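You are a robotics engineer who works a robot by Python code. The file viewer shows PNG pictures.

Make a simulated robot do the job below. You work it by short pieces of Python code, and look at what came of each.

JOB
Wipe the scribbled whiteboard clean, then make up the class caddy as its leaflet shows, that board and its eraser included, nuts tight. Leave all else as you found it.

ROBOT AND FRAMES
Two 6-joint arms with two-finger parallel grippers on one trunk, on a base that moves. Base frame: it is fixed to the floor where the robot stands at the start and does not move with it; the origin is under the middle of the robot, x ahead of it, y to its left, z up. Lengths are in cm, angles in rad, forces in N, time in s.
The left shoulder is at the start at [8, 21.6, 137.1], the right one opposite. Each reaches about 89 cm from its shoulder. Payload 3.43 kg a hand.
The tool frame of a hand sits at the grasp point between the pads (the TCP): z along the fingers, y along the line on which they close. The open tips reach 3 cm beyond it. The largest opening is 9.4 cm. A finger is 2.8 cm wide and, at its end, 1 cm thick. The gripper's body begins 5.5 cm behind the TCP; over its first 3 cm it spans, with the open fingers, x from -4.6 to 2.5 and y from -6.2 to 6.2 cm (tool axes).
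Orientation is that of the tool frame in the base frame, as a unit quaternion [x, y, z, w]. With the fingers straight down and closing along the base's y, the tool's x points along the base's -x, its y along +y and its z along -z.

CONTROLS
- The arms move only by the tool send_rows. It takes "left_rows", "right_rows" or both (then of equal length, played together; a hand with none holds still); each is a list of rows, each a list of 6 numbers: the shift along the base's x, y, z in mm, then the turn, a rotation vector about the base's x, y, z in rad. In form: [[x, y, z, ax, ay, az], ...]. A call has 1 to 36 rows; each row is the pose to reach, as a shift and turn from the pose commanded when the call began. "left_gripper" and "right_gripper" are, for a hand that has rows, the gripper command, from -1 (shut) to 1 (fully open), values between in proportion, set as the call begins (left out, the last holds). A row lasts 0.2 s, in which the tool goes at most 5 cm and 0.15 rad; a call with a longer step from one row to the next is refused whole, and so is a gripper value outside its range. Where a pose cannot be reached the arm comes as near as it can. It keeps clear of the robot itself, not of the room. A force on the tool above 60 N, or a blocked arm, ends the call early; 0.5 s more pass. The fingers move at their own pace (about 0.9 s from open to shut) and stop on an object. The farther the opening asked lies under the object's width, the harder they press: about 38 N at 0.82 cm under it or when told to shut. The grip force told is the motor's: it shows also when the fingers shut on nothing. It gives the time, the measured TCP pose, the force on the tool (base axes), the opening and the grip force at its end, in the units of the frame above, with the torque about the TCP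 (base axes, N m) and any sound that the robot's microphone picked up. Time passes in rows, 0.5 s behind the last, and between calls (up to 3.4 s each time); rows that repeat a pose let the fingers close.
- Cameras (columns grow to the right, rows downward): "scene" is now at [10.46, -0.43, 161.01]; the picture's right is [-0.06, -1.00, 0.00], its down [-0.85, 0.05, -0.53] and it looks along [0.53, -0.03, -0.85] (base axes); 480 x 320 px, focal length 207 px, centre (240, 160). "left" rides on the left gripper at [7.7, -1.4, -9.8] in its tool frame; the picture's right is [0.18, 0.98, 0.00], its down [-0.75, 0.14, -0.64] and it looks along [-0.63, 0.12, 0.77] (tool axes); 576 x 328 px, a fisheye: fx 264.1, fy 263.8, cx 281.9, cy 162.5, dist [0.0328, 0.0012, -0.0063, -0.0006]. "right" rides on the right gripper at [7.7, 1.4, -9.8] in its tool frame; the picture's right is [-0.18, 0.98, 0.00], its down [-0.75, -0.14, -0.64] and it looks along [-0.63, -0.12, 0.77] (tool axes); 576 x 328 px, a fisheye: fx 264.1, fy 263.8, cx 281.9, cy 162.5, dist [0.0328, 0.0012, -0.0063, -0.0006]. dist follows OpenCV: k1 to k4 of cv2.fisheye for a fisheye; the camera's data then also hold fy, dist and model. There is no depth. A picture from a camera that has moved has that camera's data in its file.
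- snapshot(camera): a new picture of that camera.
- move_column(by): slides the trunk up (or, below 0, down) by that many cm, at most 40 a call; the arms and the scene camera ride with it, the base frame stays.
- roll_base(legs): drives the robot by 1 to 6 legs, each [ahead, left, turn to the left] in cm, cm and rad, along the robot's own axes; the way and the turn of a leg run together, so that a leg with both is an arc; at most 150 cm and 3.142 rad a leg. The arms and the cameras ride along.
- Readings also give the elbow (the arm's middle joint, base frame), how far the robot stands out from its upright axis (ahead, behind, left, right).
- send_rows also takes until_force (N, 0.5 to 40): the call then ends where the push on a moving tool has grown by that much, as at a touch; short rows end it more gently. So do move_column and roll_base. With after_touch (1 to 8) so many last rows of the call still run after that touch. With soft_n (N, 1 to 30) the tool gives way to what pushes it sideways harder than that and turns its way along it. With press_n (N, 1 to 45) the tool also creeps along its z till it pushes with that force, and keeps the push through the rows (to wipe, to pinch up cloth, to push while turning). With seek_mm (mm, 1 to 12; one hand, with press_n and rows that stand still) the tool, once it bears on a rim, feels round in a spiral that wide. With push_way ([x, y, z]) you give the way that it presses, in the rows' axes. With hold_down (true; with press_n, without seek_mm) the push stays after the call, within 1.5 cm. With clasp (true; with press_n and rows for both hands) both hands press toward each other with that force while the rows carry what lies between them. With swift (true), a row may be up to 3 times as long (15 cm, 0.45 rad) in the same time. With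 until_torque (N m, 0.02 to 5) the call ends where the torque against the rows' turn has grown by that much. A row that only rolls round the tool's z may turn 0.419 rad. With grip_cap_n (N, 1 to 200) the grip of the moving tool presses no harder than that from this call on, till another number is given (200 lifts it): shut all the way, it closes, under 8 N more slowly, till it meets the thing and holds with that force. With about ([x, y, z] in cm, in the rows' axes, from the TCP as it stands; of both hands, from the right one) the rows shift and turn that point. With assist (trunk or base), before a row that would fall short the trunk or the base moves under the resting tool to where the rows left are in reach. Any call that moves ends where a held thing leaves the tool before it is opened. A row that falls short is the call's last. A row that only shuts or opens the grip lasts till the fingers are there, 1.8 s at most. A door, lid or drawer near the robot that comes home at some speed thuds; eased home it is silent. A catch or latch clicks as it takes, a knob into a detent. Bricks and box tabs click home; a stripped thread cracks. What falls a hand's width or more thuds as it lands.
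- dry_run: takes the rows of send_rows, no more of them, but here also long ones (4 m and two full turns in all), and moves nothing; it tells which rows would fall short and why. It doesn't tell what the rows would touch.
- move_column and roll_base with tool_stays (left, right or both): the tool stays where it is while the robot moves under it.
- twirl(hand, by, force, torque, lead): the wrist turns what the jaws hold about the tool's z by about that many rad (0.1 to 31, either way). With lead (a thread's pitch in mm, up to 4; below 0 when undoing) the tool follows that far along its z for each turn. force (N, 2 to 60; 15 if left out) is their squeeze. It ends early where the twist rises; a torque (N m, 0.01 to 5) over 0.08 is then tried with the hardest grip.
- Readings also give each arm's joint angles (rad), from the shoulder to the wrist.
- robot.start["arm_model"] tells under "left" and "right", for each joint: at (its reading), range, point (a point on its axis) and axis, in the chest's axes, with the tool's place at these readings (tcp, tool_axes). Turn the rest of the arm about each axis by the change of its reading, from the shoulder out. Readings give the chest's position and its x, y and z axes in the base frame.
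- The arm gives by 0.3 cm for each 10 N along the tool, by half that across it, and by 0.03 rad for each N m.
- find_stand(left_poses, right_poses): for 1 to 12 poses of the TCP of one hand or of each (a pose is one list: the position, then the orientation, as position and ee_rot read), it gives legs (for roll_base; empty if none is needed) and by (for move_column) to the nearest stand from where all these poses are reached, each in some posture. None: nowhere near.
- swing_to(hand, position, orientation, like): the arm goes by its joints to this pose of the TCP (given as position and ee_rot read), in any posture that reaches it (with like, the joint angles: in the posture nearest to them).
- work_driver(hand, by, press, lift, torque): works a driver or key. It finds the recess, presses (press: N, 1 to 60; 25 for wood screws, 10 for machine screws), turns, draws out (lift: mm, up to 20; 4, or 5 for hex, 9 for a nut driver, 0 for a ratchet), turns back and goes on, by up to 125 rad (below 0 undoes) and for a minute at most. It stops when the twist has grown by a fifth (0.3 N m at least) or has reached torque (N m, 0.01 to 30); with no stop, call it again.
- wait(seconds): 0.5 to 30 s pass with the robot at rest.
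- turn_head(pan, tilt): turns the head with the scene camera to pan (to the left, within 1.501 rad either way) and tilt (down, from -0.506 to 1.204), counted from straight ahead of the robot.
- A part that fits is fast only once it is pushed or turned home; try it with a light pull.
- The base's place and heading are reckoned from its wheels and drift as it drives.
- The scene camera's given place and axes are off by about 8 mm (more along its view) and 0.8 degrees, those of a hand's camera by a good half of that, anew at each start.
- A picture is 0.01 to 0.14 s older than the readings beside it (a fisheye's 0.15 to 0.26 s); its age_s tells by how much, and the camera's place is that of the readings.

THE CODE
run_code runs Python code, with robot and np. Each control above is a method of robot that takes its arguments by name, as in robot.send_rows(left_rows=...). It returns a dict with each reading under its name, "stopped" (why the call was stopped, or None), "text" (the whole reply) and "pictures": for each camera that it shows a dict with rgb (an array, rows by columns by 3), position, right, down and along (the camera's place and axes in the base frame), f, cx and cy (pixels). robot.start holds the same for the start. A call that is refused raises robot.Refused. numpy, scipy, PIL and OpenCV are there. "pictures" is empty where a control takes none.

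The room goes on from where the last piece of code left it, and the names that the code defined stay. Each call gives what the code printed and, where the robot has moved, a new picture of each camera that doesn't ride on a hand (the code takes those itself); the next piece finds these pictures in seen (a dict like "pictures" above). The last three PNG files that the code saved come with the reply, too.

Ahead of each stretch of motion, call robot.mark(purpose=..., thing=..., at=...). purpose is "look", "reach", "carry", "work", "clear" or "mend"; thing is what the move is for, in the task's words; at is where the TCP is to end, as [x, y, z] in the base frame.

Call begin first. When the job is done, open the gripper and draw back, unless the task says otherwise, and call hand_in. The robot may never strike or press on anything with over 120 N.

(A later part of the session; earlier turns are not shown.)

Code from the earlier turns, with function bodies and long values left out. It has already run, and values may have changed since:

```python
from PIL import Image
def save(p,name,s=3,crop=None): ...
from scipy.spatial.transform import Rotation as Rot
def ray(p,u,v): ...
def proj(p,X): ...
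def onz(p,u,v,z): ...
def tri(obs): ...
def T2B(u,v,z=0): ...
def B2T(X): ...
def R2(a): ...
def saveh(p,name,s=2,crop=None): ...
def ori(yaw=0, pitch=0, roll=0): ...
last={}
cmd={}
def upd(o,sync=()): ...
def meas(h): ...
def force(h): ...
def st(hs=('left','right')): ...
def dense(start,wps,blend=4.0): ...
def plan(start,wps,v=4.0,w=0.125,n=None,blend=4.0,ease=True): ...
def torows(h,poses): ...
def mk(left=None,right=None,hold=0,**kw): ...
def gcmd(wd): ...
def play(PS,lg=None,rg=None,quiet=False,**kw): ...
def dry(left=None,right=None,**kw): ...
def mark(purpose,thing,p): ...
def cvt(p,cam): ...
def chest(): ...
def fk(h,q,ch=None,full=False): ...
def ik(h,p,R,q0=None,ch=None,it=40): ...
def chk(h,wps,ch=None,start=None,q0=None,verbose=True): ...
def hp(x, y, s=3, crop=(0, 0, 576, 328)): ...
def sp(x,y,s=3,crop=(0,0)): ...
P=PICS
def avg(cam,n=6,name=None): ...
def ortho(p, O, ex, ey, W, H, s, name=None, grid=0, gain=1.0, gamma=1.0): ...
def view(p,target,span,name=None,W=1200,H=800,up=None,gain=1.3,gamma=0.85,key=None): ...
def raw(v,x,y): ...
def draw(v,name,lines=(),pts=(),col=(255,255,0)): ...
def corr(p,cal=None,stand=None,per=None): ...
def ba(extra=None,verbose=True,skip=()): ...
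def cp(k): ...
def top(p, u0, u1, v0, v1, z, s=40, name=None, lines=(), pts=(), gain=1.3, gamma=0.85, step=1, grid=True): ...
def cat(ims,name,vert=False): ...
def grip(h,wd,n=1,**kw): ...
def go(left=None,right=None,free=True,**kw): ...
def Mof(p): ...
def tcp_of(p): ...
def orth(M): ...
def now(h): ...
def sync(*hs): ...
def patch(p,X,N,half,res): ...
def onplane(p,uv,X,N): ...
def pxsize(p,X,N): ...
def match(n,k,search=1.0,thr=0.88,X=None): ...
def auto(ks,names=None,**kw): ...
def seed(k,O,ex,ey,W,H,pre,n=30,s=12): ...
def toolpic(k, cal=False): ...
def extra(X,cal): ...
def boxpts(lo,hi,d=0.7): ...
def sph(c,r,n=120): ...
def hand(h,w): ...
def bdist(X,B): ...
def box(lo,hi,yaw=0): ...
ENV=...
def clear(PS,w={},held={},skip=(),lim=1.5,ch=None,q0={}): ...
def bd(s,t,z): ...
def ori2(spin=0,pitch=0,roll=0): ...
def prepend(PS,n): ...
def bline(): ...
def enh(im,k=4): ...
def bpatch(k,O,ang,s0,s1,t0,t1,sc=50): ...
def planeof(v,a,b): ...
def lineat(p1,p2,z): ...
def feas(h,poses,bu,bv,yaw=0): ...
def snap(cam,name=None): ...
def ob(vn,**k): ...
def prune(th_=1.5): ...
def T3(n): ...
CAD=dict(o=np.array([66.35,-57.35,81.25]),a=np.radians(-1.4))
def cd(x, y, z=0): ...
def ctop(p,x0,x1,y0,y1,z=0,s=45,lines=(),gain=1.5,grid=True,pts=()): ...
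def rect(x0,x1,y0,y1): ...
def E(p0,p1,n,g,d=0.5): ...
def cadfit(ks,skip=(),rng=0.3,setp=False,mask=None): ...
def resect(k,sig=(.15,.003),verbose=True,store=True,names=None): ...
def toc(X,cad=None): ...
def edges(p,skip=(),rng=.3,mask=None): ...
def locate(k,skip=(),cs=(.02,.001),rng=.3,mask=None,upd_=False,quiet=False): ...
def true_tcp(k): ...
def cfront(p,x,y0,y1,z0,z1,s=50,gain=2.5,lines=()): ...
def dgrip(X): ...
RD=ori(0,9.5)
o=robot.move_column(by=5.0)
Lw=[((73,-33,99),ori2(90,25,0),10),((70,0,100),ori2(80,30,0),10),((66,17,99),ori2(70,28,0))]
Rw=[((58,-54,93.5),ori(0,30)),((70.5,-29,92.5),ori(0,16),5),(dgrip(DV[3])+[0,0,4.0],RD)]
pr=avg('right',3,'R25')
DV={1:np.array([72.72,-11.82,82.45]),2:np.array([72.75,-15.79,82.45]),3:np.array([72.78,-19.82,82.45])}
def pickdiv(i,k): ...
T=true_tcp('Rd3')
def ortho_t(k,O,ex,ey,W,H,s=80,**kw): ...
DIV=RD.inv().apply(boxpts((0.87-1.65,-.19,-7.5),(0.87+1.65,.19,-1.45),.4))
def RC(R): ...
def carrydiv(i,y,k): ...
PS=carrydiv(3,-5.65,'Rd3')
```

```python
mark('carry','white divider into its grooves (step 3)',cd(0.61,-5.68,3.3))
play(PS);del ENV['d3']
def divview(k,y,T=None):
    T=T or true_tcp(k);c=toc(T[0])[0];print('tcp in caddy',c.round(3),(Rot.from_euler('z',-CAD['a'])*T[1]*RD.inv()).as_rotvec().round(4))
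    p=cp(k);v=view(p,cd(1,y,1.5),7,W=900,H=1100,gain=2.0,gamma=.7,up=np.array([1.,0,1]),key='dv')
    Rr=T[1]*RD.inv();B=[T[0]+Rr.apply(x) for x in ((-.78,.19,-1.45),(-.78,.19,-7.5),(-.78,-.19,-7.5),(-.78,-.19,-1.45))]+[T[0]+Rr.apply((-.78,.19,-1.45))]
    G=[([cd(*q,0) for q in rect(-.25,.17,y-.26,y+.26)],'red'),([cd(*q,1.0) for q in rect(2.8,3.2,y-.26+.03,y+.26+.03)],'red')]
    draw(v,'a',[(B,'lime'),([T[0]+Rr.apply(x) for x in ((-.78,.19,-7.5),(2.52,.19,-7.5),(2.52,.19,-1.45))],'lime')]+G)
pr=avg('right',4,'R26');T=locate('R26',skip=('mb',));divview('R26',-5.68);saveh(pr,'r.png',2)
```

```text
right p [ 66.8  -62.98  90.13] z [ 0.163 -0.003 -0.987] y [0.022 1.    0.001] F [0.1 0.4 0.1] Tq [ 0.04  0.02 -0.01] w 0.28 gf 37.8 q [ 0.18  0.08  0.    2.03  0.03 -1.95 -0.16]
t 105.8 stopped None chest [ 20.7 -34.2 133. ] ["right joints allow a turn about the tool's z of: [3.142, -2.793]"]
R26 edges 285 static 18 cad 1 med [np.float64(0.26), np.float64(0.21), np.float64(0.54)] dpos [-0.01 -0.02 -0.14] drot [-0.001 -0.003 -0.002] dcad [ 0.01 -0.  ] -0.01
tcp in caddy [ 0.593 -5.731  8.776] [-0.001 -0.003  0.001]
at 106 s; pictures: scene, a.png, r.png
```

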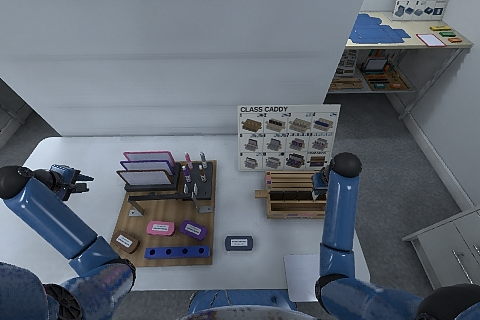

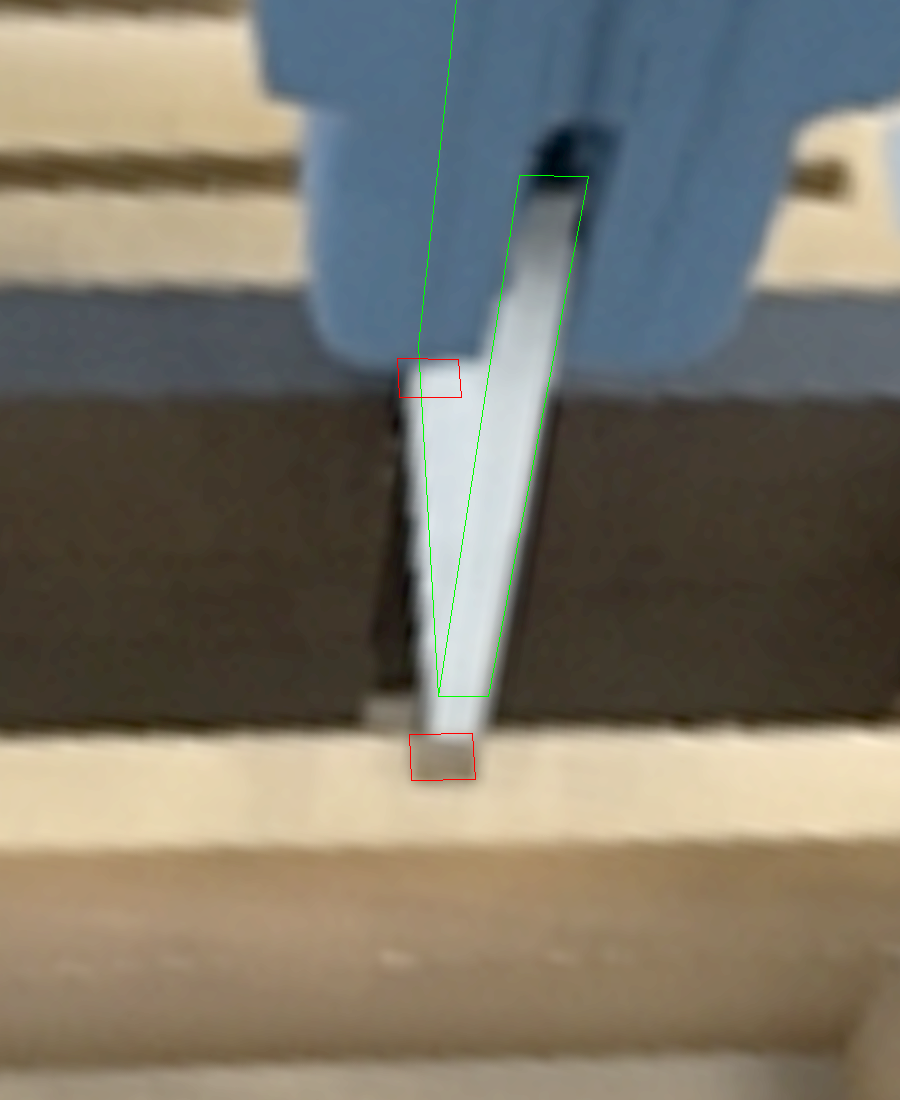

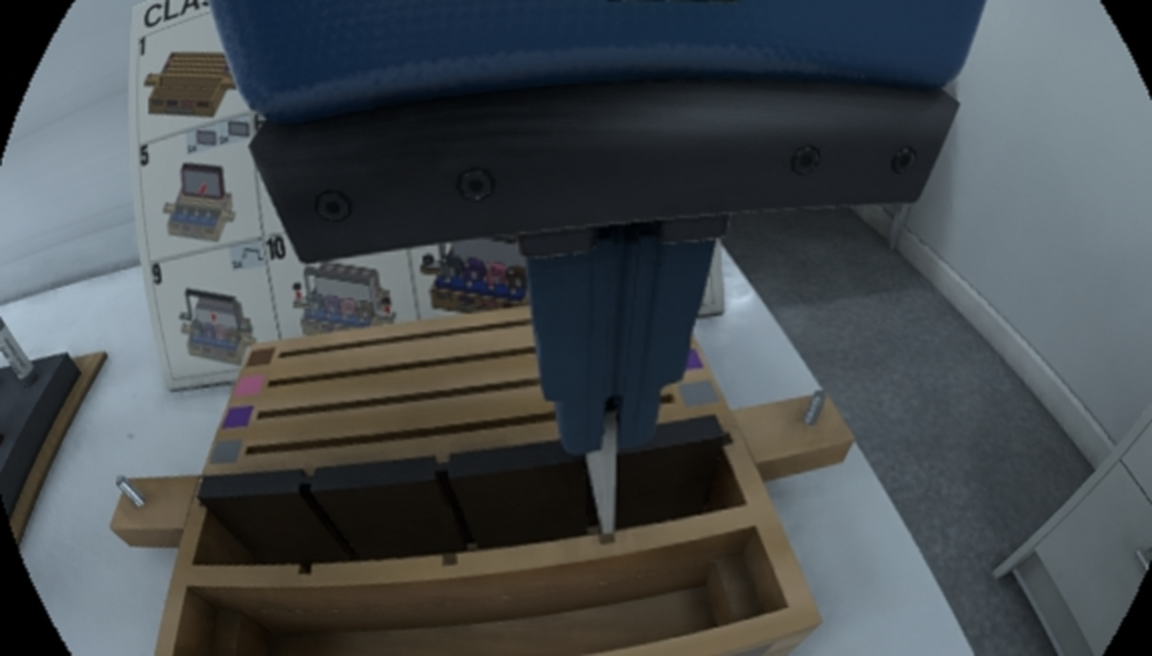

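```python
cmd['right']=T
go(right=[(cd(0.62,-5.70,8.3),T[1],0),(cd(0.62,-5.70,3.45),T[1])],free=False,v=0.45,until_force=3)
pr=avg('right',3,'R27');T=locate('R27',skip=('mb',));divview('R27',-5.68)
```

```text
right p [ 66.92 -62.92  84.72] z [ 0.164 -0.004 -0.986] y [ 0.022  1.    -0.   ] F [ 0.4  0.3 -0.3] Tq [-0.01 -0.02 -0.04] w 0.28 gf 38.1 q [ 0.17  0.03  0.    1.91  0.03 -1.78 -0.16]
t 108.8 stopped None chest [ 20.7 -34.2 133. ] ["right joints allow a turn about the tool's z of: [3.142, -2.793]"]
R27 edges 292 static 13 cad 1 med [np.float64(0.25), np.float64(0.27), np.float64(0.17)] dpos [0.08 0.04 0.15] drot [ 0.001 -0.001 -0.001] dcad [-0.   -0.01] -0.01
tcp in caddy [ 0.743 -5.723  3.614] [0.    0.001 0.001]
at 109 s; pictures: scene, a.png
```

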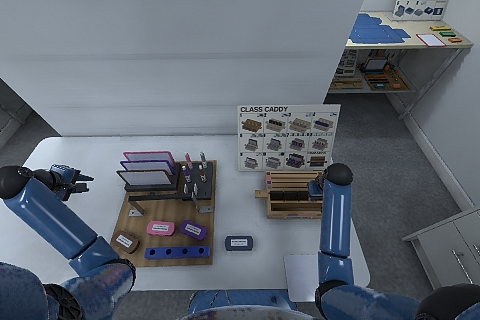

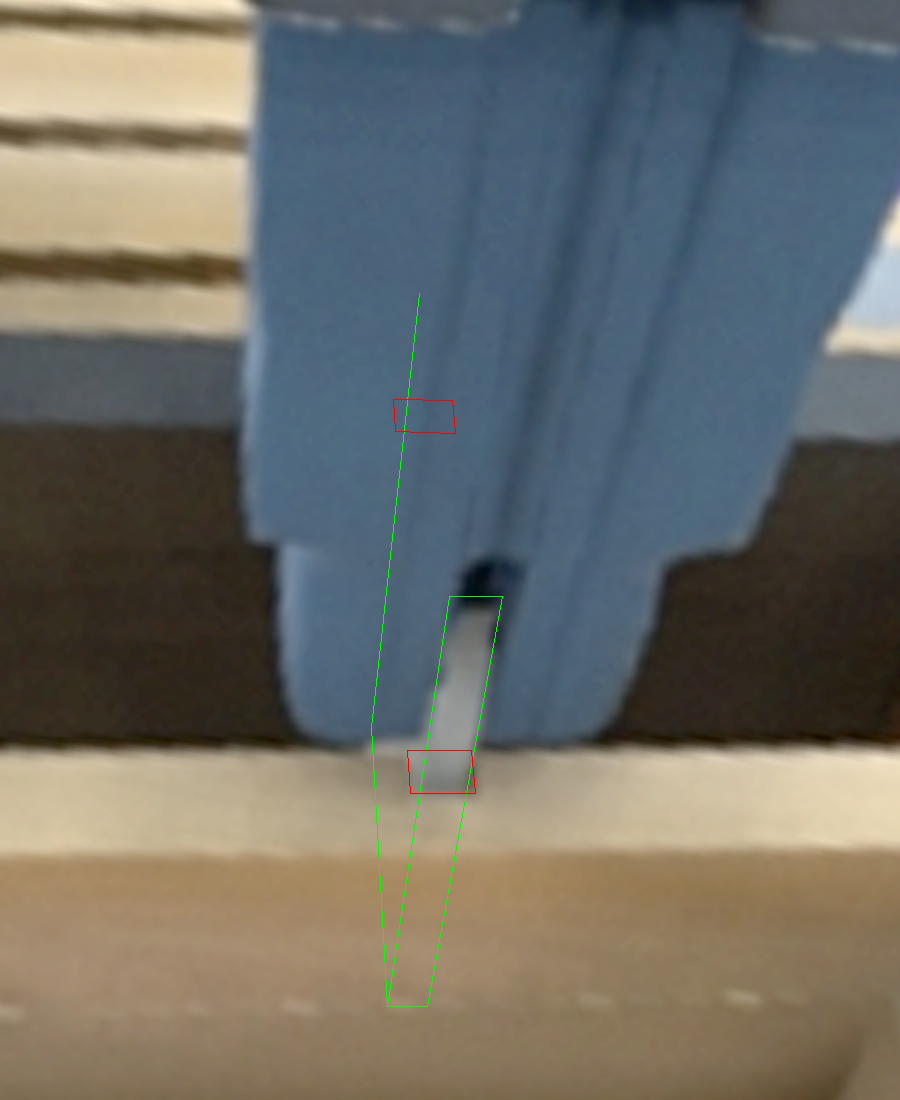

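```python
DIV=RD.inv().apply(boxpts((0.87-1.65,-.19,-8.15),(0.87+1.65,.19,-1.45),.4))
def fetchdiv(i,T):
    cmd['right']=T;g=dgrip(DV[i])
    Rw=[(T[0]+[0,0,5.5],T[1],3),((70.6,-30,91),ori(0,12),5),(g+[0,-0.6,5.5],RD,1.5),(g+[0,0,2],RD,0.5),(g,RD)]
    PS=mk(None,Rw,v=3.5);PS['right'][-2:]=[(g+[0,0,z],RD) for z in (1.5,0.5,0)] if np.linalg.norm(PS['right'][-3][0]-g)<4.5 and PS['right'][-3][0][2]>g[2]+1.9 else PS['right'][-2:]
    clear(PS,w={'right':2.0},lim=0.7,skip=('d%d'%i,'caddy','cstrip'))
    mark('reach','white divider (step 3)',g)
    play(prepend(PS,3),rg=2.0,quiet=True)
    if last['stopped']: st();return
    avg('right',2,'Rp%d'%i)
    grip('right',0,quiet=True);st(('right',));avg('right',2,'Rd%d'%i);print(true_tcp('Rd%d'%i)[0],g)
    saveh(P['Rd%d'%i],'r.png',3,(190,30,390,230))
def carrydiv(i,y,k):
    cmd['right']=true_tcp(k);p0,R0_=cmd['right']
    Rw=[(p0+[0,0,7.4],R0_,2.5),((71,-30,92.6),ori(0,15),5),(cd(0.7,y+2.0,11.0),RC(ori(0,13)),1.2),(cd(0.62,y,9.55),RC(RD))]
    PS=mk(None,Rw,v=3.5);clear(PS,held={'right':DIV},lim=0.7,skip=('d%d'%i,'mrack','tray'))
    return PS
fetchdiv(2,T)
PS=carrydiv(2,0,'Rd2')
```

```text
20 rows; near: {} | IK trouble: [] | q end {'right': [-0.8, 0.66, 0.0, 0.95, -0.12, -1.49, 0.79]}
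right p [ 71.87 -15.75  83.8 ] z [ 0.165 -0.007 -0.986] y [ 0.003  1.    -0.006] F [-0.3 -1.5  0.8] Tq [-0.06  0.04  0.  ] w 0.27 gf 38.3 q [-0.81  0.66  0.    0.94 -0.12 -1.5   0.79]
t 115.4 stopped None chest [ 20.7 -34.3 133. ] ['left_mean force: [-0.1, -0.12, 0.09]', 'right_mean force: [0.16, -0.08, -0.05]', "right joints allow a turn about the tool's z of: [2.094, -3.665]"]
[ 71.973 -15.688  83.84 ] [ 72.005 -15.79   83.859]
16 rows; near: {('right', 'held', 'cstrip'): (0.4, 15)} | IK trouble: [] | q end {'right': [0.01, 0.08, 0.0, 2.06, 0.0, -1.97, -0.01]}
at 115 s; pictures: scene, r.png
```

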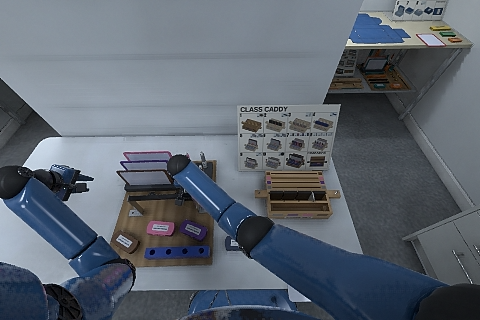

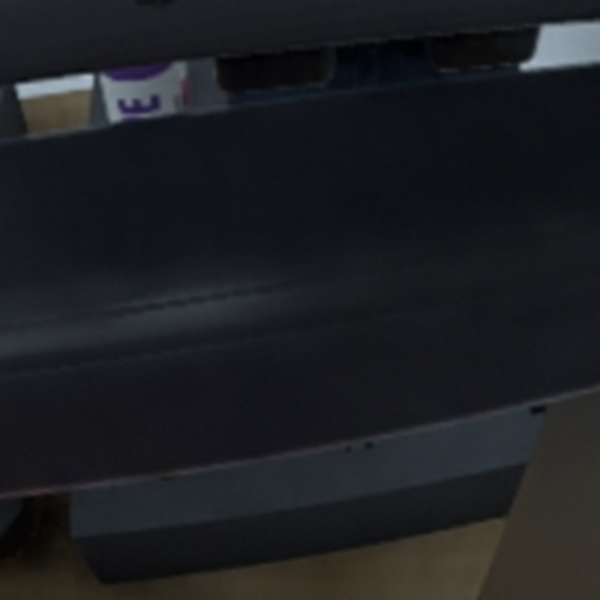

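```python
mark('carry','white divider into its grooves (step 3)',cd(0.62,0,3.4))
play(PS,quiet=True);del ENV['d2']
def divview(k,y,T=None):
    T=T or true_tcp(k);c=toc(T[0])[0];print('tcp in caddy',c.round(3),(Rot.from_euler('z',-CAD['a'])*T[1]*RD.inv()).as_rotvec().round(4))
    p=cp(k);v=view(p,cd(1,y,2),5,W=700,H=900,gain=1.7,gamma=.7,up=np.array([1.,0,1]),key='dv')
    Rr=T[1]*RD.inv();B=[T[0]+Rr.apply(x) for x in ((-.78,.19,-1.45),(-.78,.19,-8.2),(-.78,-.19,-8.2),(-.78,-.19,-1.45))]+[T[0]+Rr.apply((-.78,.19,-1.45))]
    G=[([cd(*q,0) for q in rect(-.25,.17,y-.26,y+.26)],'red'),([cd(*q,1.0) for q in rect(2.8,3.2,y-.26+.03,y+.26+.03)],'red')]
    draw(v,'dv',[(B,'lime'),([T[0]+Rr.apply(x) for x in ((-.78,.19,-8.2),(2.52,.19,-8.2),(2.52,.19,-1.45))],'lime')]+G);return Image.open('dv.png').copy()
pr=avg('right',4,'R28');T=locate('R28',skip=('mb',));i1=divview('R26',-5.68);i2=divview('R28',0);import os;os.remove('dv.png');cat([i1,i2],'a');saveh(pr,'r.png',2);st(('right',))
```

```text
R28 edges 271 static 9 cad 1 med [np.float64(0.24), np.float64(0.35), np.float64(1.33)] dpos [ 0.07  0.04 -0.03] drot [ 0.004 -0.003  0.005] dcad [-0.    0.01] -0.03
tcp in caddy [ 0.593 -5.731  8.776] [-0.001 -0.003  0.001]
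tcp in caddy [0.581 0.126 9.512] [ 0.006 -0.005  0.002]
right p [ 66.76 -57.12  90.76] z [ 0.169  0.    -0.986] y [0.028 1.    0.005] F [-0.  -0.7  0. ] Tq [-0.01  0.04  0.  ] w 0.27 gf 37.9 q [ 0.01  0.07  0.    2.06  0.   -1.97 -0.  ]
t 119.2 stopped None chest [ 20.7 -34.2 133. ] ["right joints allow a turn about the tool's z of: [2.967, -2.967]"]
at 119 s; pictures: scene, a.png, r.png
```

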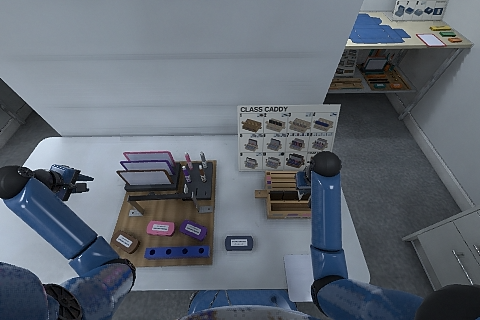

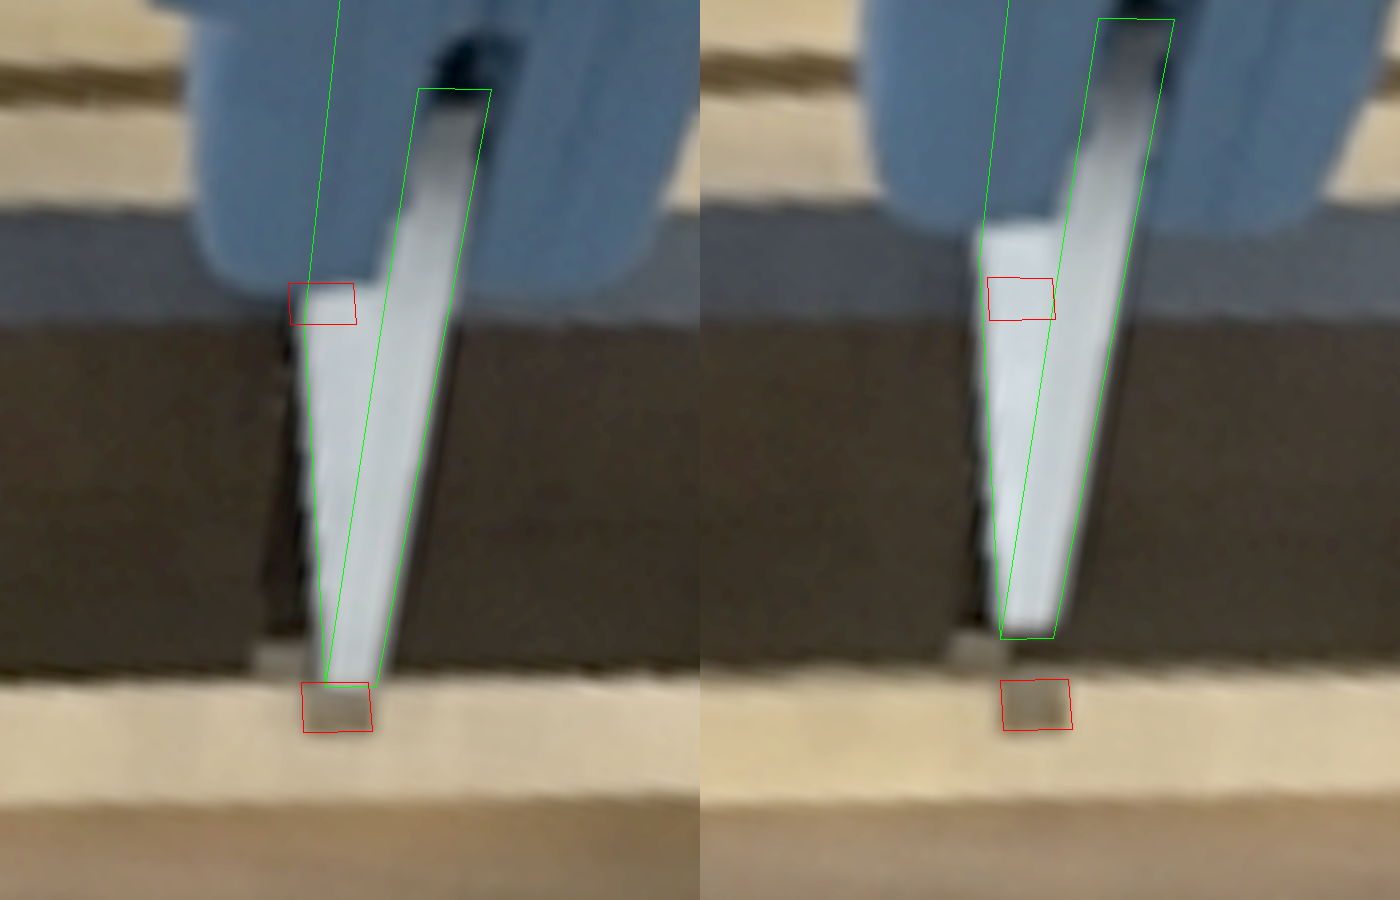

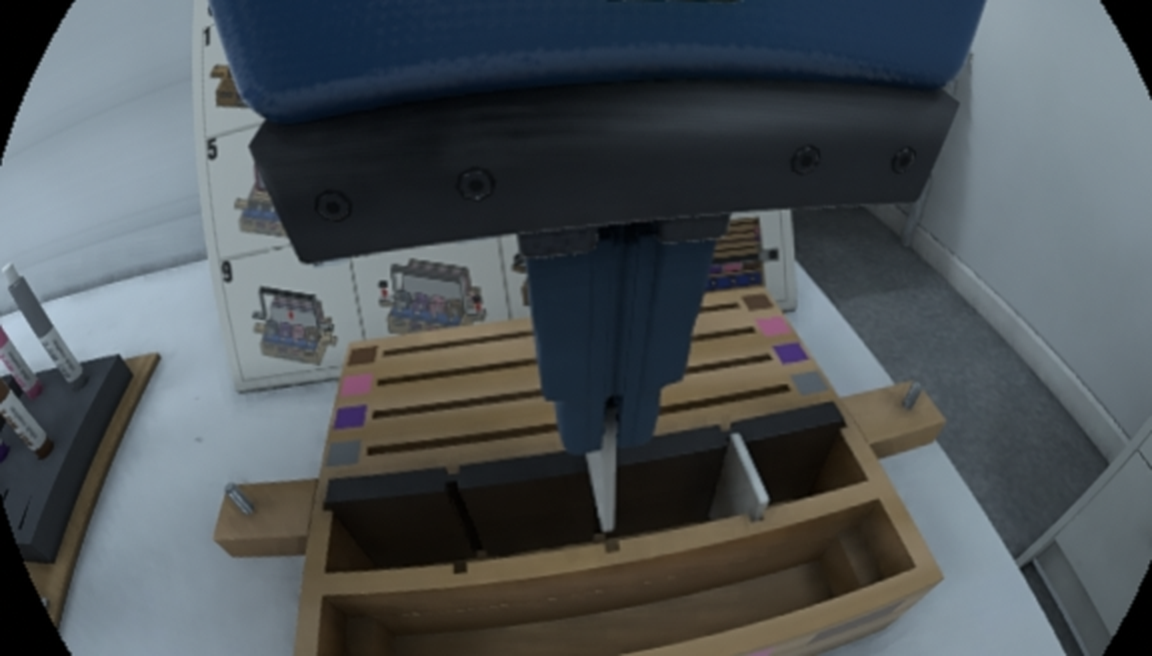

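```python
cmd['right']=T;R_=RC(ori(0,9.7))
go(right=[(cd(0.56,-0.01,9.42),R_,0),(cd(0.56,-0.01,3.45),R_)],free=False,v=0.45,until_force=3)
pr=avg('right',3,'R29');T=locate('R29',skip=('mb',));i2=divview('R29',0)
```

```text
right p [ 66.94 -57.42  90.18] z [ 0.169 -0.008 -0.986] y [ 0.027  1.    -0.004] F [-0.2  0.2  0.7] Tq [-0.01 -0.01 -0.01] w 0.27 gf 38.0 q [ 0.01  0.06  0.    2.05 -0.   -1.95 -0.01]
t 120.5 stopped stopped in row 4 (right hand): the force on the tool changed by as much as was asked; the commanded pose now lies on the row's line, as far along as the tool got chest [ 20.8 -34.2 133. ] ["right joints allow a turn about the tool's z of: [2.967, -2.967]", "stopped in row 4 (right hand): the force on the tool changed by as much as was asked; the commanded pose now lies on the row's line, as far along as the tool got"]
R29 edges 276 static 10 cad 1 med [np.float64(0.24), np.float64(0.29), np.float64(0.66)] dpos [ 0.03 -0.08 -0.  ] drot [-0.    -0.002 -0.001] dcad [-0. -0.] -0.01
tcp in caddy [ 0.589 -0.139  8.909] [-0.005 -0.005 -0.001]
at 121 s; pictures: scene, dv.png
```

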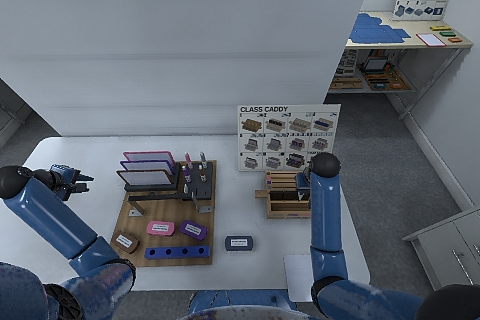

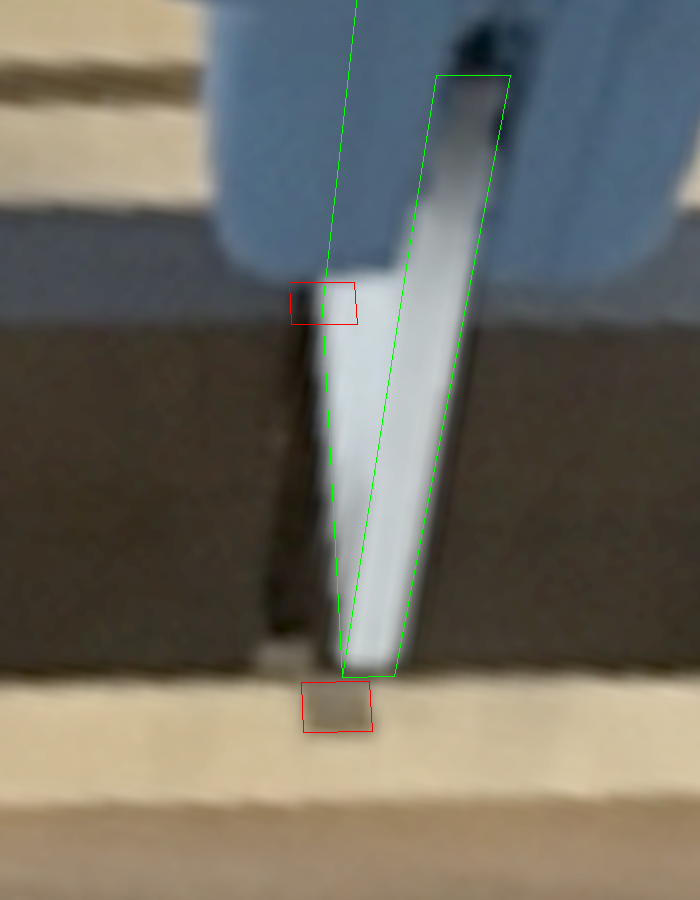

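```python
cmd['right']=T;R_=Rot.from_rotvec([0.003,0,0])*T[1]
go(right=[(cd(0.57,-0.015,9.02),R_,0),(cd(0.57,-0.015,3.45),R_)],free=False,v=0.4,until_force=3)
pr=avg('right',3,'R29');T=locate('R29',skip=('mb',));i2=divview('R29',0)
```

```text
right p [ 66.79 -57.3   84.66] z [ 0.17  -0.    -0.985] y [0.025 1.    0.004] F [-1.  -0.4 -0.2] Tq [0.   0.   0.01] w 0.27 gf 38.1 q [ 0.02  0.01  0.    1.93  0.01 -1.78 -0.01]
t 124.2 stopped None chest [ 20.7 -34.2 133. ] ["right joints allow a turn about the tool's z of: [2.967, -2.967]"]
R29 edges 271 static 4 cad 1 med [np.float64(0.28), np.float64(0.13), np.float64(0.32)] dpos [-0.02  0.11  0.  ] drot [-0.001 -0.002  0.002] dcad [ 0.   -0.01] -0.01
tcp in caddy [ 0.624 -0.089  3.581] [ 0.004 -0.005 -0.001]
at 124 s; pictures: scene, dv.png
```

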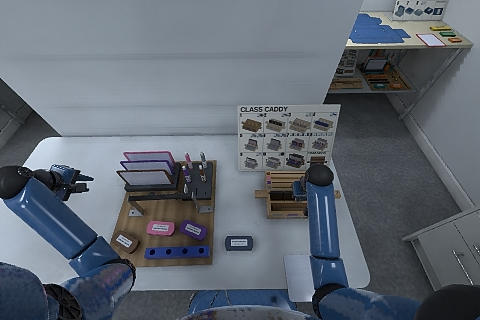

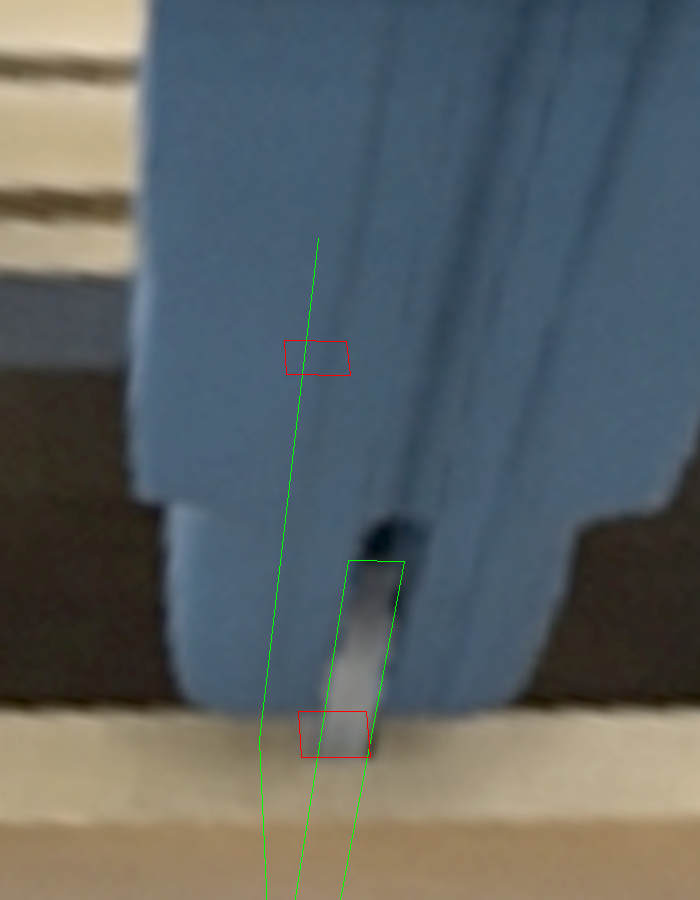

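```python
def carrydiv(i,y,k):
    cmd['right']=true_tcp(k);p0,R0_=cmd['right']
    Rw=[(p0+[0,0,7.4],R0_,2.5),((71,-30,92.6),ori(0,15),5),(cd(0.65,y+0.3,11.0),RC(ori(0,11.5)),0.8),(cd(0.58,y,10.1),RC(RD))]
    PS=mk(None,Rw,v=3.5);PS['right']+=[(cd(0.58,y,z),RC(RD)) for z in (9.7,9.4,9.25)];clear(PS,held={'right':DIV},lim=0.7,skip=('d%d'%i,'mrack','tray'))
    return PS
fetchdiv(1,T)
PS=carrydiv(1,5.68,'Rd1')
if abs(last['right_gripper_width']-0.28)<0.1:
    mark('carry','white divider into its grooves (step 3)',cd(0.6,5.68,3.4))
    play(PS);del ENV['d1']
    pr=avg('right',4,'R30');T=locate('R30',skip=('mb',));i2=divview('R30',5.68)
```

```text
19 rows; near: {} | IK trouble: [] | q end {'right': [-0.85, 0.79, 0.0, 0.7, -0.12, -1.38, 0.85]}
right p [ 71.81 -11.8   83.61] z [ 0.165 -0.007 -0.986] y [ 0.004  1.    -0.006] F [-0.7  0.2 -1. ] Tq [-0.   -0.01  0.  ] w 0.28 gf 38.4 q [-0.86  0.79  0.    0.7  -0.13 -1.38  0.86]
t 130.2 stopped None chest [ 20.7 -34.2 133. ] ['left_mean force: [-0.01, -0.03, -0.2]', 'right_mean force: [0.41, 0.15, 0.17]', "right joints allow a turn about the tool's z of: [2.094, -3.84]"]
[ 71.9   -11.837  83.685] [ 71.975 -11.82   83.859]
19 rows; near: {('right', 'held', 'cstrip'): (0.1, 18)} | IK trouble: [] | q end {'right': [-0.14, 0.08, 0.0, 2.04, -0.03, -1.96, 0.14]}
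right p [ 67.09 -51.64  90.62] z [ 0.163 -0.003 -0.987] y [0.027 1.    0.001] F [ 0.4  0.1 -0.4] Tq [-0.02 -0.02  0.01] w 0.28 gf 38.6 q [-0.15  0.08  0.    2.04 -0.03 -1.96  0.14]
t 134.5 stopped None chest [ 20.8 -34.2 133. ] ["right joints allow a turn about the tool's z of: [2.793, -3.142]"]
R30 edges 279 static 6 cad 2 med [np.float64(0.27), np.float64(0.26), np.float64(0.83)] dpos [ 0.01 -0.13 -0.06] drot [ 0.    -0.001  0.001] dcad [0.   0.01] -0.01
tcp in caddy [0.657 5.643 9.215] [ 0.001  0.001 -0.002]
at 134 s; pictures: scene, r.png, dv.png
```

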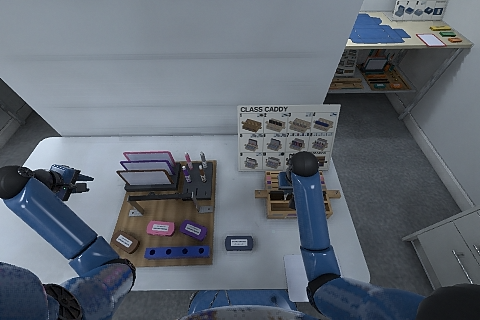

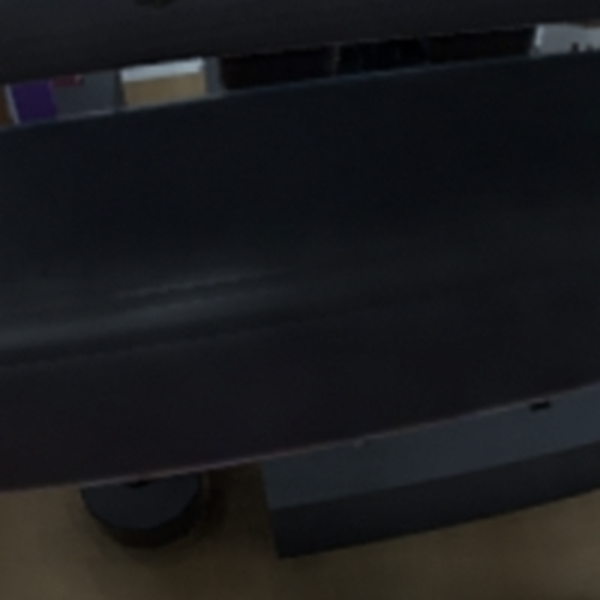

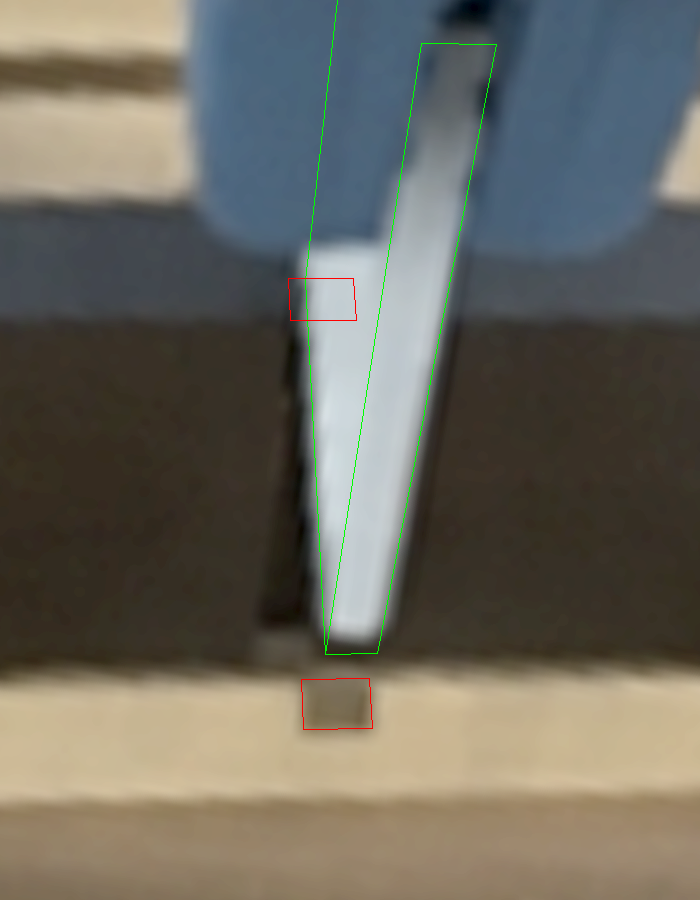

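```python
cmd['right']=T
go(right=[(cd(0.61,5.66,9.0),T[1],0),(cd(0.60,5.66,3.4),T[1])],free=False,v=0.45,until_force=3)
pr=avg('right',3,'R31');T=locate('R31',skip=('mb',));print(toc(T[0]))
for n in ('bh1','bh2','bh3','bh4','blBL','blBR'): print(n,*T3(n))
cat([top(cp(k),45,53,-25,2,79.75,55,gain=1.8) for k in ('L0','L2')],'a',True)
cat([ctop(cp('R29'),-5.5,0.5,-13,13,z,50) for z in (0,-2.5)],'b',True)
```

```text
right p [ 67.02 -51.49  88.91] z [ 0.163 -0.003 -0.987] y [0.027 1.    0.001] F [ 0.3 -0.6 -0.4] Tq [-0.01  0.03 -0.01] w 0.28 gf 37.7 q [-0.15  0.06  0.    2.01 -0.03 -1.92  0.14]
t 136.2 stopped stopped in row 6 (right hand): the force on the tool changed by as much as was asked; the commanded pose now lies on the row's line, as far along as the tool got chest [ 20.7 -34.2 133. ] ["right joints allow a turn about the tool's z of: [2.793, -3.142]", "stopped in row 6 (right hand): the force on the tool changed by as much as was asked; the commanded pose now lies on the row's line, as far along as the tool got"]
R31 edges 275 static 4 cad 2 med [np.float64(0.26), np.float64(0.29), np.float64(0.61)] dpos [ 0.08  0.04 -0.05] drot [ 0.002 -0.001  0.001] dcad [-0.  0.] -0.0
[[0.609 5.707 7.701]]
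bh1 [48.94 -3.13 80.01] [0.04, 0.05, 0.08, 0.04, 0.1]
bh2 [49.03 -8.76 79.92] [0.04, 0.04, 0.08, 0.05, 0.05, 0.01, 0.03, 0.06, 0.02]
bh3 [ 49.09 -14.46  79.87] [0.03, 0.01, 0.02, 0.03, 0.04, 0.03, 0.01, 0.01, 0.04]
bh4 [ 49.15 -20.19  79.84] [0.02, 0.09, 0.02, 0.09, 0.01, 0.1]
blBL [50.51 -0.38 79.73] [0.01, 0.01]
blBR [ 50.76 -22.72  79.7 ] [0.0, 0.02, 0.03, 0.03]
at 136 s; pictures: scene, a.png, b.png
```

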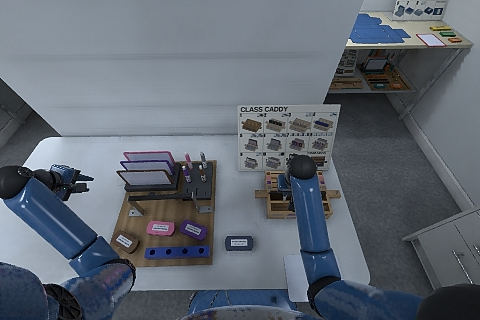

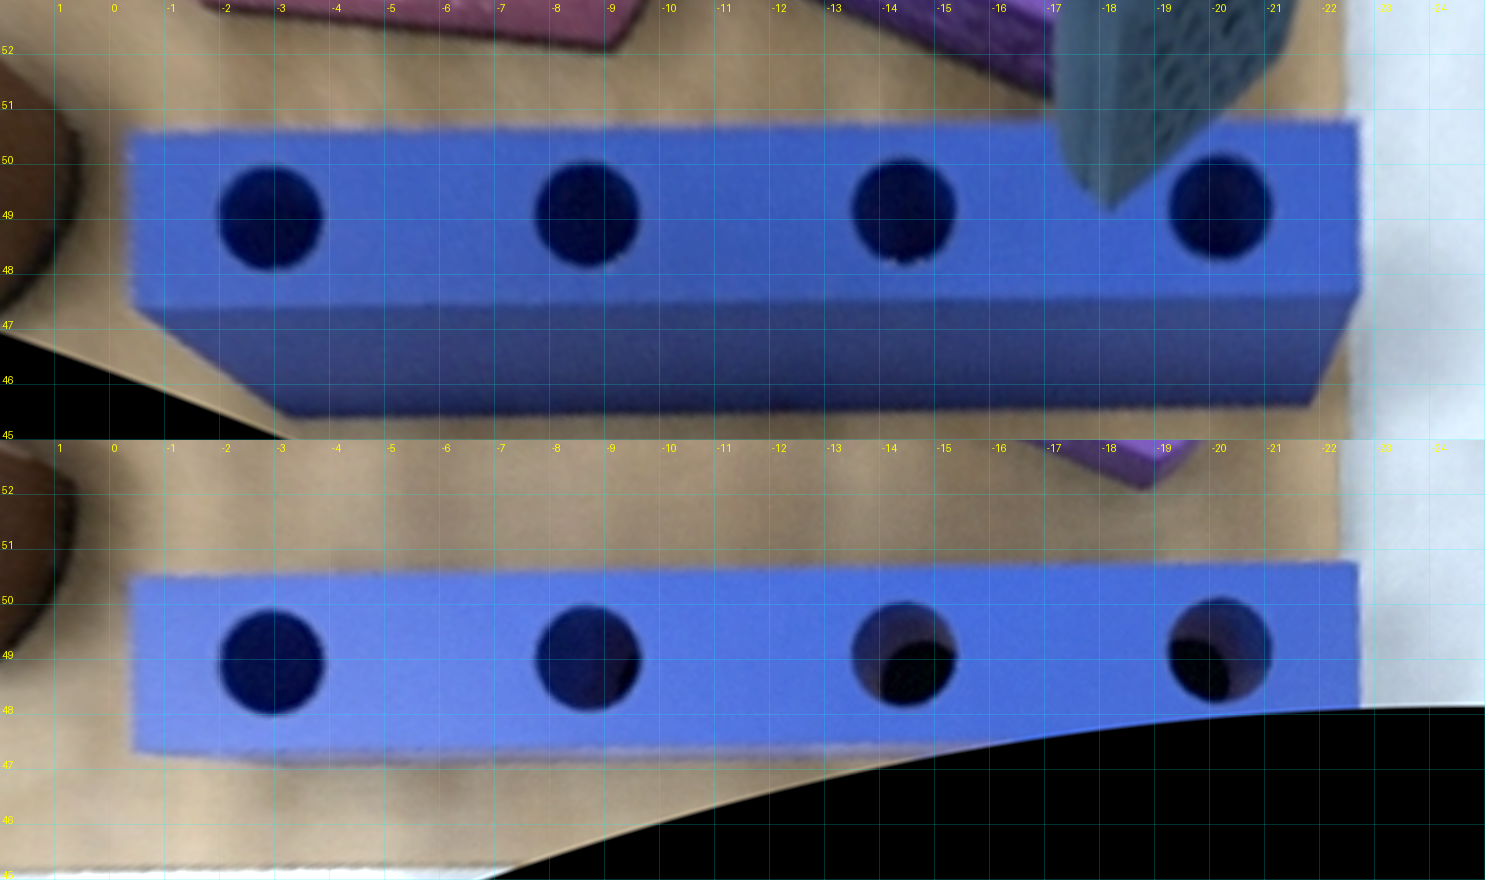

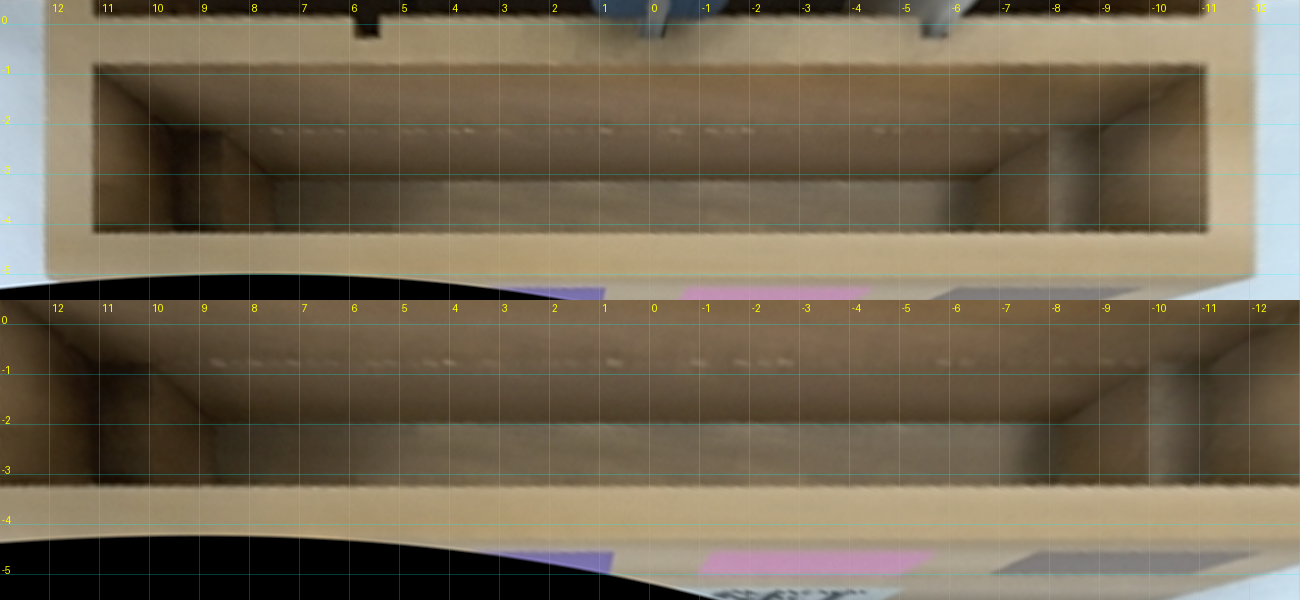

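```python
i1=divview('R31',5.68);os.remove('dv.png')
v=view(cp('R31'),cd(0,5.68,0.3),3,W=900,H=900,gain=1.5,gamma=.8,up=np.array([1.,0,1]),key='dv');cat([i1,Image.fromarray(v['rgb'])],'a')
```

```text
tcp in caddy [0.609 5.707 7.701] [ 0.001 -0.    -0.001]
at 136 s; pictures: a.png
```

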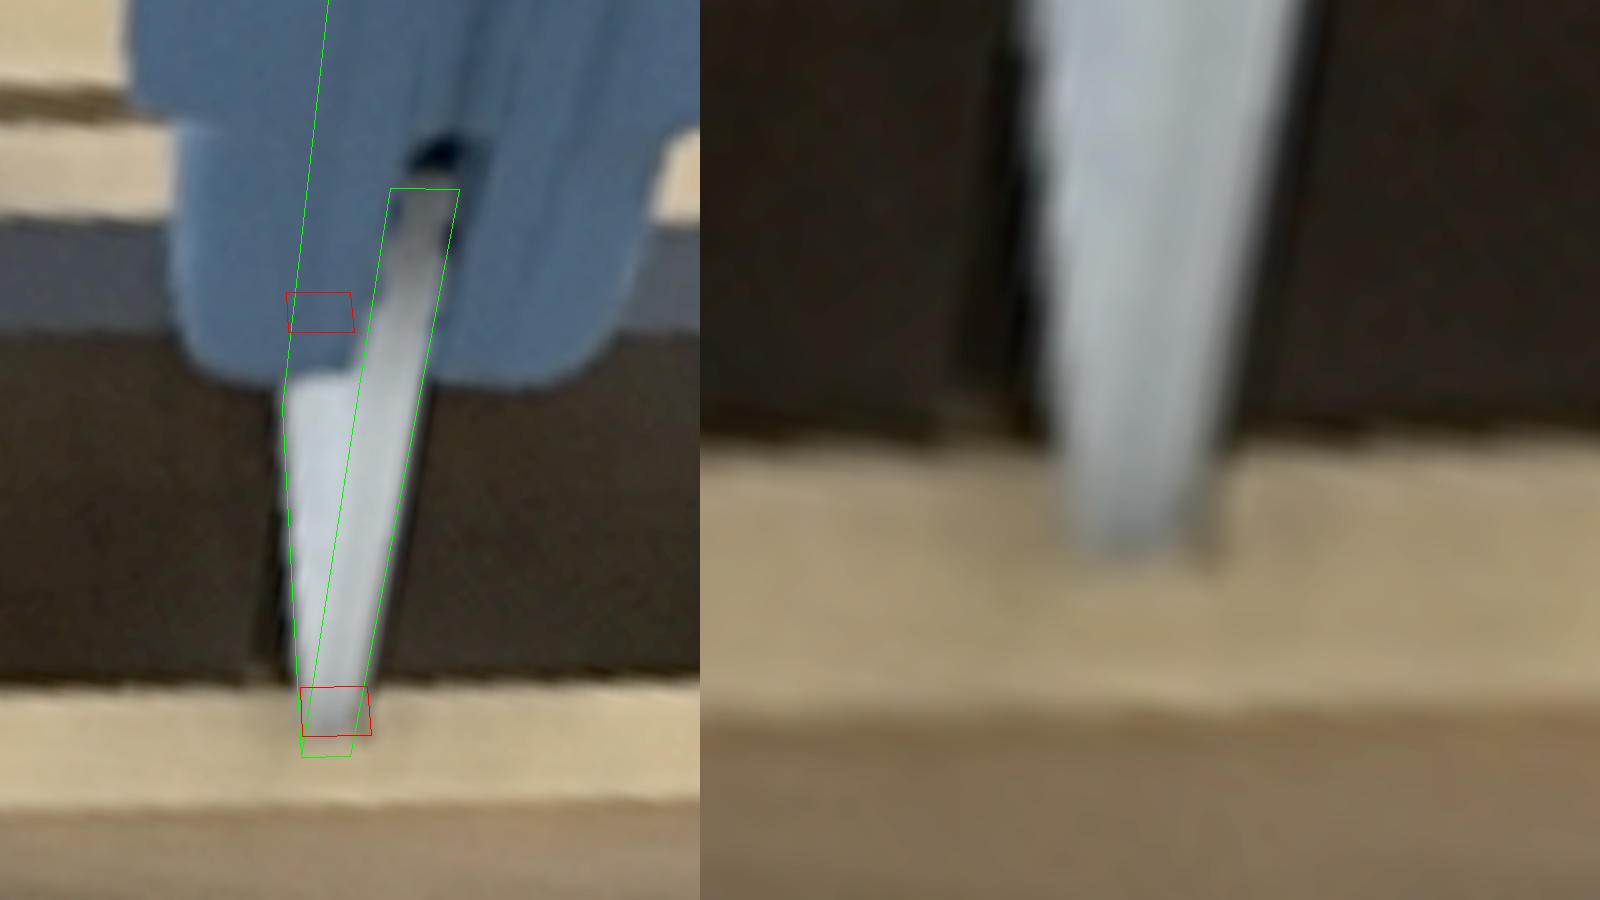

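```python
cmd['right']=T
go(right=[(cd(0.69,5.655,7.8),T[1],0),(cd(0.69,5.655,3.35),T[1])],free=False,v=0.45,until_force=3)
pr=avg('right',3,'R31');T=locate('R31',skip=('mb',));print(toc(T[0]))
```

```text
right p [ 67.16 -51.46  84.62] z [ 0.164 -0.004 -0.986] y [0.027 1.    0.   ] F [ 0.3 -0.7  0.2] Tq [-0.01 -0.04  0.01] w 0.28 gf 37.9 q [-0.15  0.03  0.    1.91 -0.02 -1.78  0.15]
t 139.2 stopped None chest [ 20.7 -34.2 133. ] ["right joints allow a turn about the tool's z of: [2.793, -3.142]"]
R31 edges 253 static 2 cad 1 med [np.float64(0.27), np.float64(1.05), np.float64(0.62)] dpos [ 0.03 -0.11  0.09] drot [-0.    -0.001 -0.001] dcad [-0.    0.01] 0.01
[[0.697 5.715 3.361]]
at 139 s; pictures: scene
```

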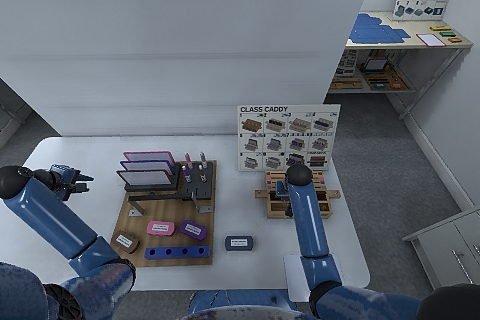

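```python
RZ=lambda a:Rot.from_euler('z',a).as_matrix()
for i,y in enumerate((-5.68,0,5.68)): ENV['cd%d'%i]=(cd(1.48,y,0),np.array([1.68,.19,1.6]),RZ(CAD['a']))
RB=ori(90.5);gB=np.array([49.1,-14.42,81.3])
BLK=boxpts((-2.85-11.05,-1.6,1.5),(-2.85+11.05,1.6,5.5))
ENV['purple']=box((53.8,-21.2,75),(58.7,-10.6,78.1),-21.5);ENV['pink']=box((55.4,-8.6,75),(60.3,2,78.1),-5.7)
cmd['right']=T
Rw=[(T[0]+[0,0,4.5],T[1],3),((58,-36,88.5),ori2(35,10,0)),(gB+[0,-1,5],ori(88),2),(gB+[0,0,3],RB)]
PS=mk(None,Rw,v=3.8);q=clear(PS,w={'right':5.4},lim=1.0,skip=('cd2',))
cm=dict(cmd);cmd['right']=(gB,RB)
Cw=[(gB+[0,0,4.5],RB,2),((53,-40,87.5),ori2(90,6,0)),(cd(-4.5,-2.85,7.2),RC(ori2(90,4,0)),1),(cd(-2.5,-2.85,6.7),RC(ori(90)),.5),(cd(-2.5,-2.85,5.9),RC(ori(90)))]
clear(mk(None,Cw),held={'right':BLK},w={'right':3.2},lim=0.7,skip=('block','tray'),q0=q);cmd.update(cm)
```

```text
17 rows; near: {('right', 'fing', 'cstrip'): (0.91, 0)} | IK trouble: [] | q end {'right': [-1.13, 0.32, 0.0, 1.52, 0.0, -1.84, -0.47]}
16 rows; near: {('right', 'held', 'caddy'): (0.4, 15), ('right', 'held', 'cd1'): (0.7, 15), ('right', 'held', 'cd2'): (0.7, 15)} | IK trouble: [('right', 12, 0.0, 0.01, 5), ('right', 13, 0.0, 0.0, 5), ('right', 14, 0.0, -0.03, 5), ('right', 15, 0.0, -0.02, 5)] | q end {'right': [0.09, 0.05, 0.0, 1.97, 0.0, -2.03, -1.66]}
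at 139 s; pictures: none, as the robot has not moved
```

```python
def zrot(a): return Rot.from_euler('z',a,degrees=True)
RB0=ori2(90,0,20);RB=zrot(0.5)*RB0;tipB=np.array([49.1,-14.2,79.8-1.35]);gB=tipB-RB.apply([0,0,3])
cB=np.array([49.08,-11.55,79.8]);BLK=RB.inv().apply(boxpts(cB-[1.6,11.05,4],cB+[1.6,11.05,0])-gB)
offB=gB-cB;print(offB)
Rw=[(T[0]+[0,0,4.5],T[1],3),((58,-36,88.5),ori2(35,10,8)),(gB+[0,-1,5.5],ori2(87,0,20),2),(gB+[0,0,3.5],RB)]
PS=mk(None,Rw,v=3.8);q=clear(PS,w={'right':5.4},lim=1.0,skip=('cd2',))
cm=dict(cmd);cmd['right']=(gB,RB)
def blockpath():
    return [(gB+[0,0,4.5],RB,2),((53,-40,87.5),ori2(90,6,20)),(cd(-4.5,offB[1],offB[2]+5.7),RC(ori2(90,3,20)),1),(cd(-2.52,offB[1],offB[2]+5.3),RC(RB0),.4),(cd(-2.52,offB[1],offB[2]+4.9),RC(RB0))]
clear(mk(None,blockpath()),held={'right':BLK},w={'right':3.2},lim=0.7,skip=('block','tray'),q0=q);cmd.update(cm)
```

```text
[ 0.029 -3.676  1.469]
17 rows; near: {('right', 'fing', 'cstrip'): (0.9, 0)} | IK trouble: [] | q end {'right': [-1.04, 0.13, 0.0, 1.76, 0.18, -1.59, -0.53]}
16 rows; near: {('right', 'held', 'cd2'): (0.67, 15)} | IK trouble: [('right', 12, 0.0, 0.0, 5), ('right', 13, 0.0, -0.04, 5), ('right', 14, 0.0, -0.07, 5), ('right', 15, 0.0, -0.06, 5)] | q end {'right': [0.31, 0.09, 0.0, 1.91, 0.38, -2.07, -1.7]}
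at 139 s; pictures: none, as the robot has not moved
```

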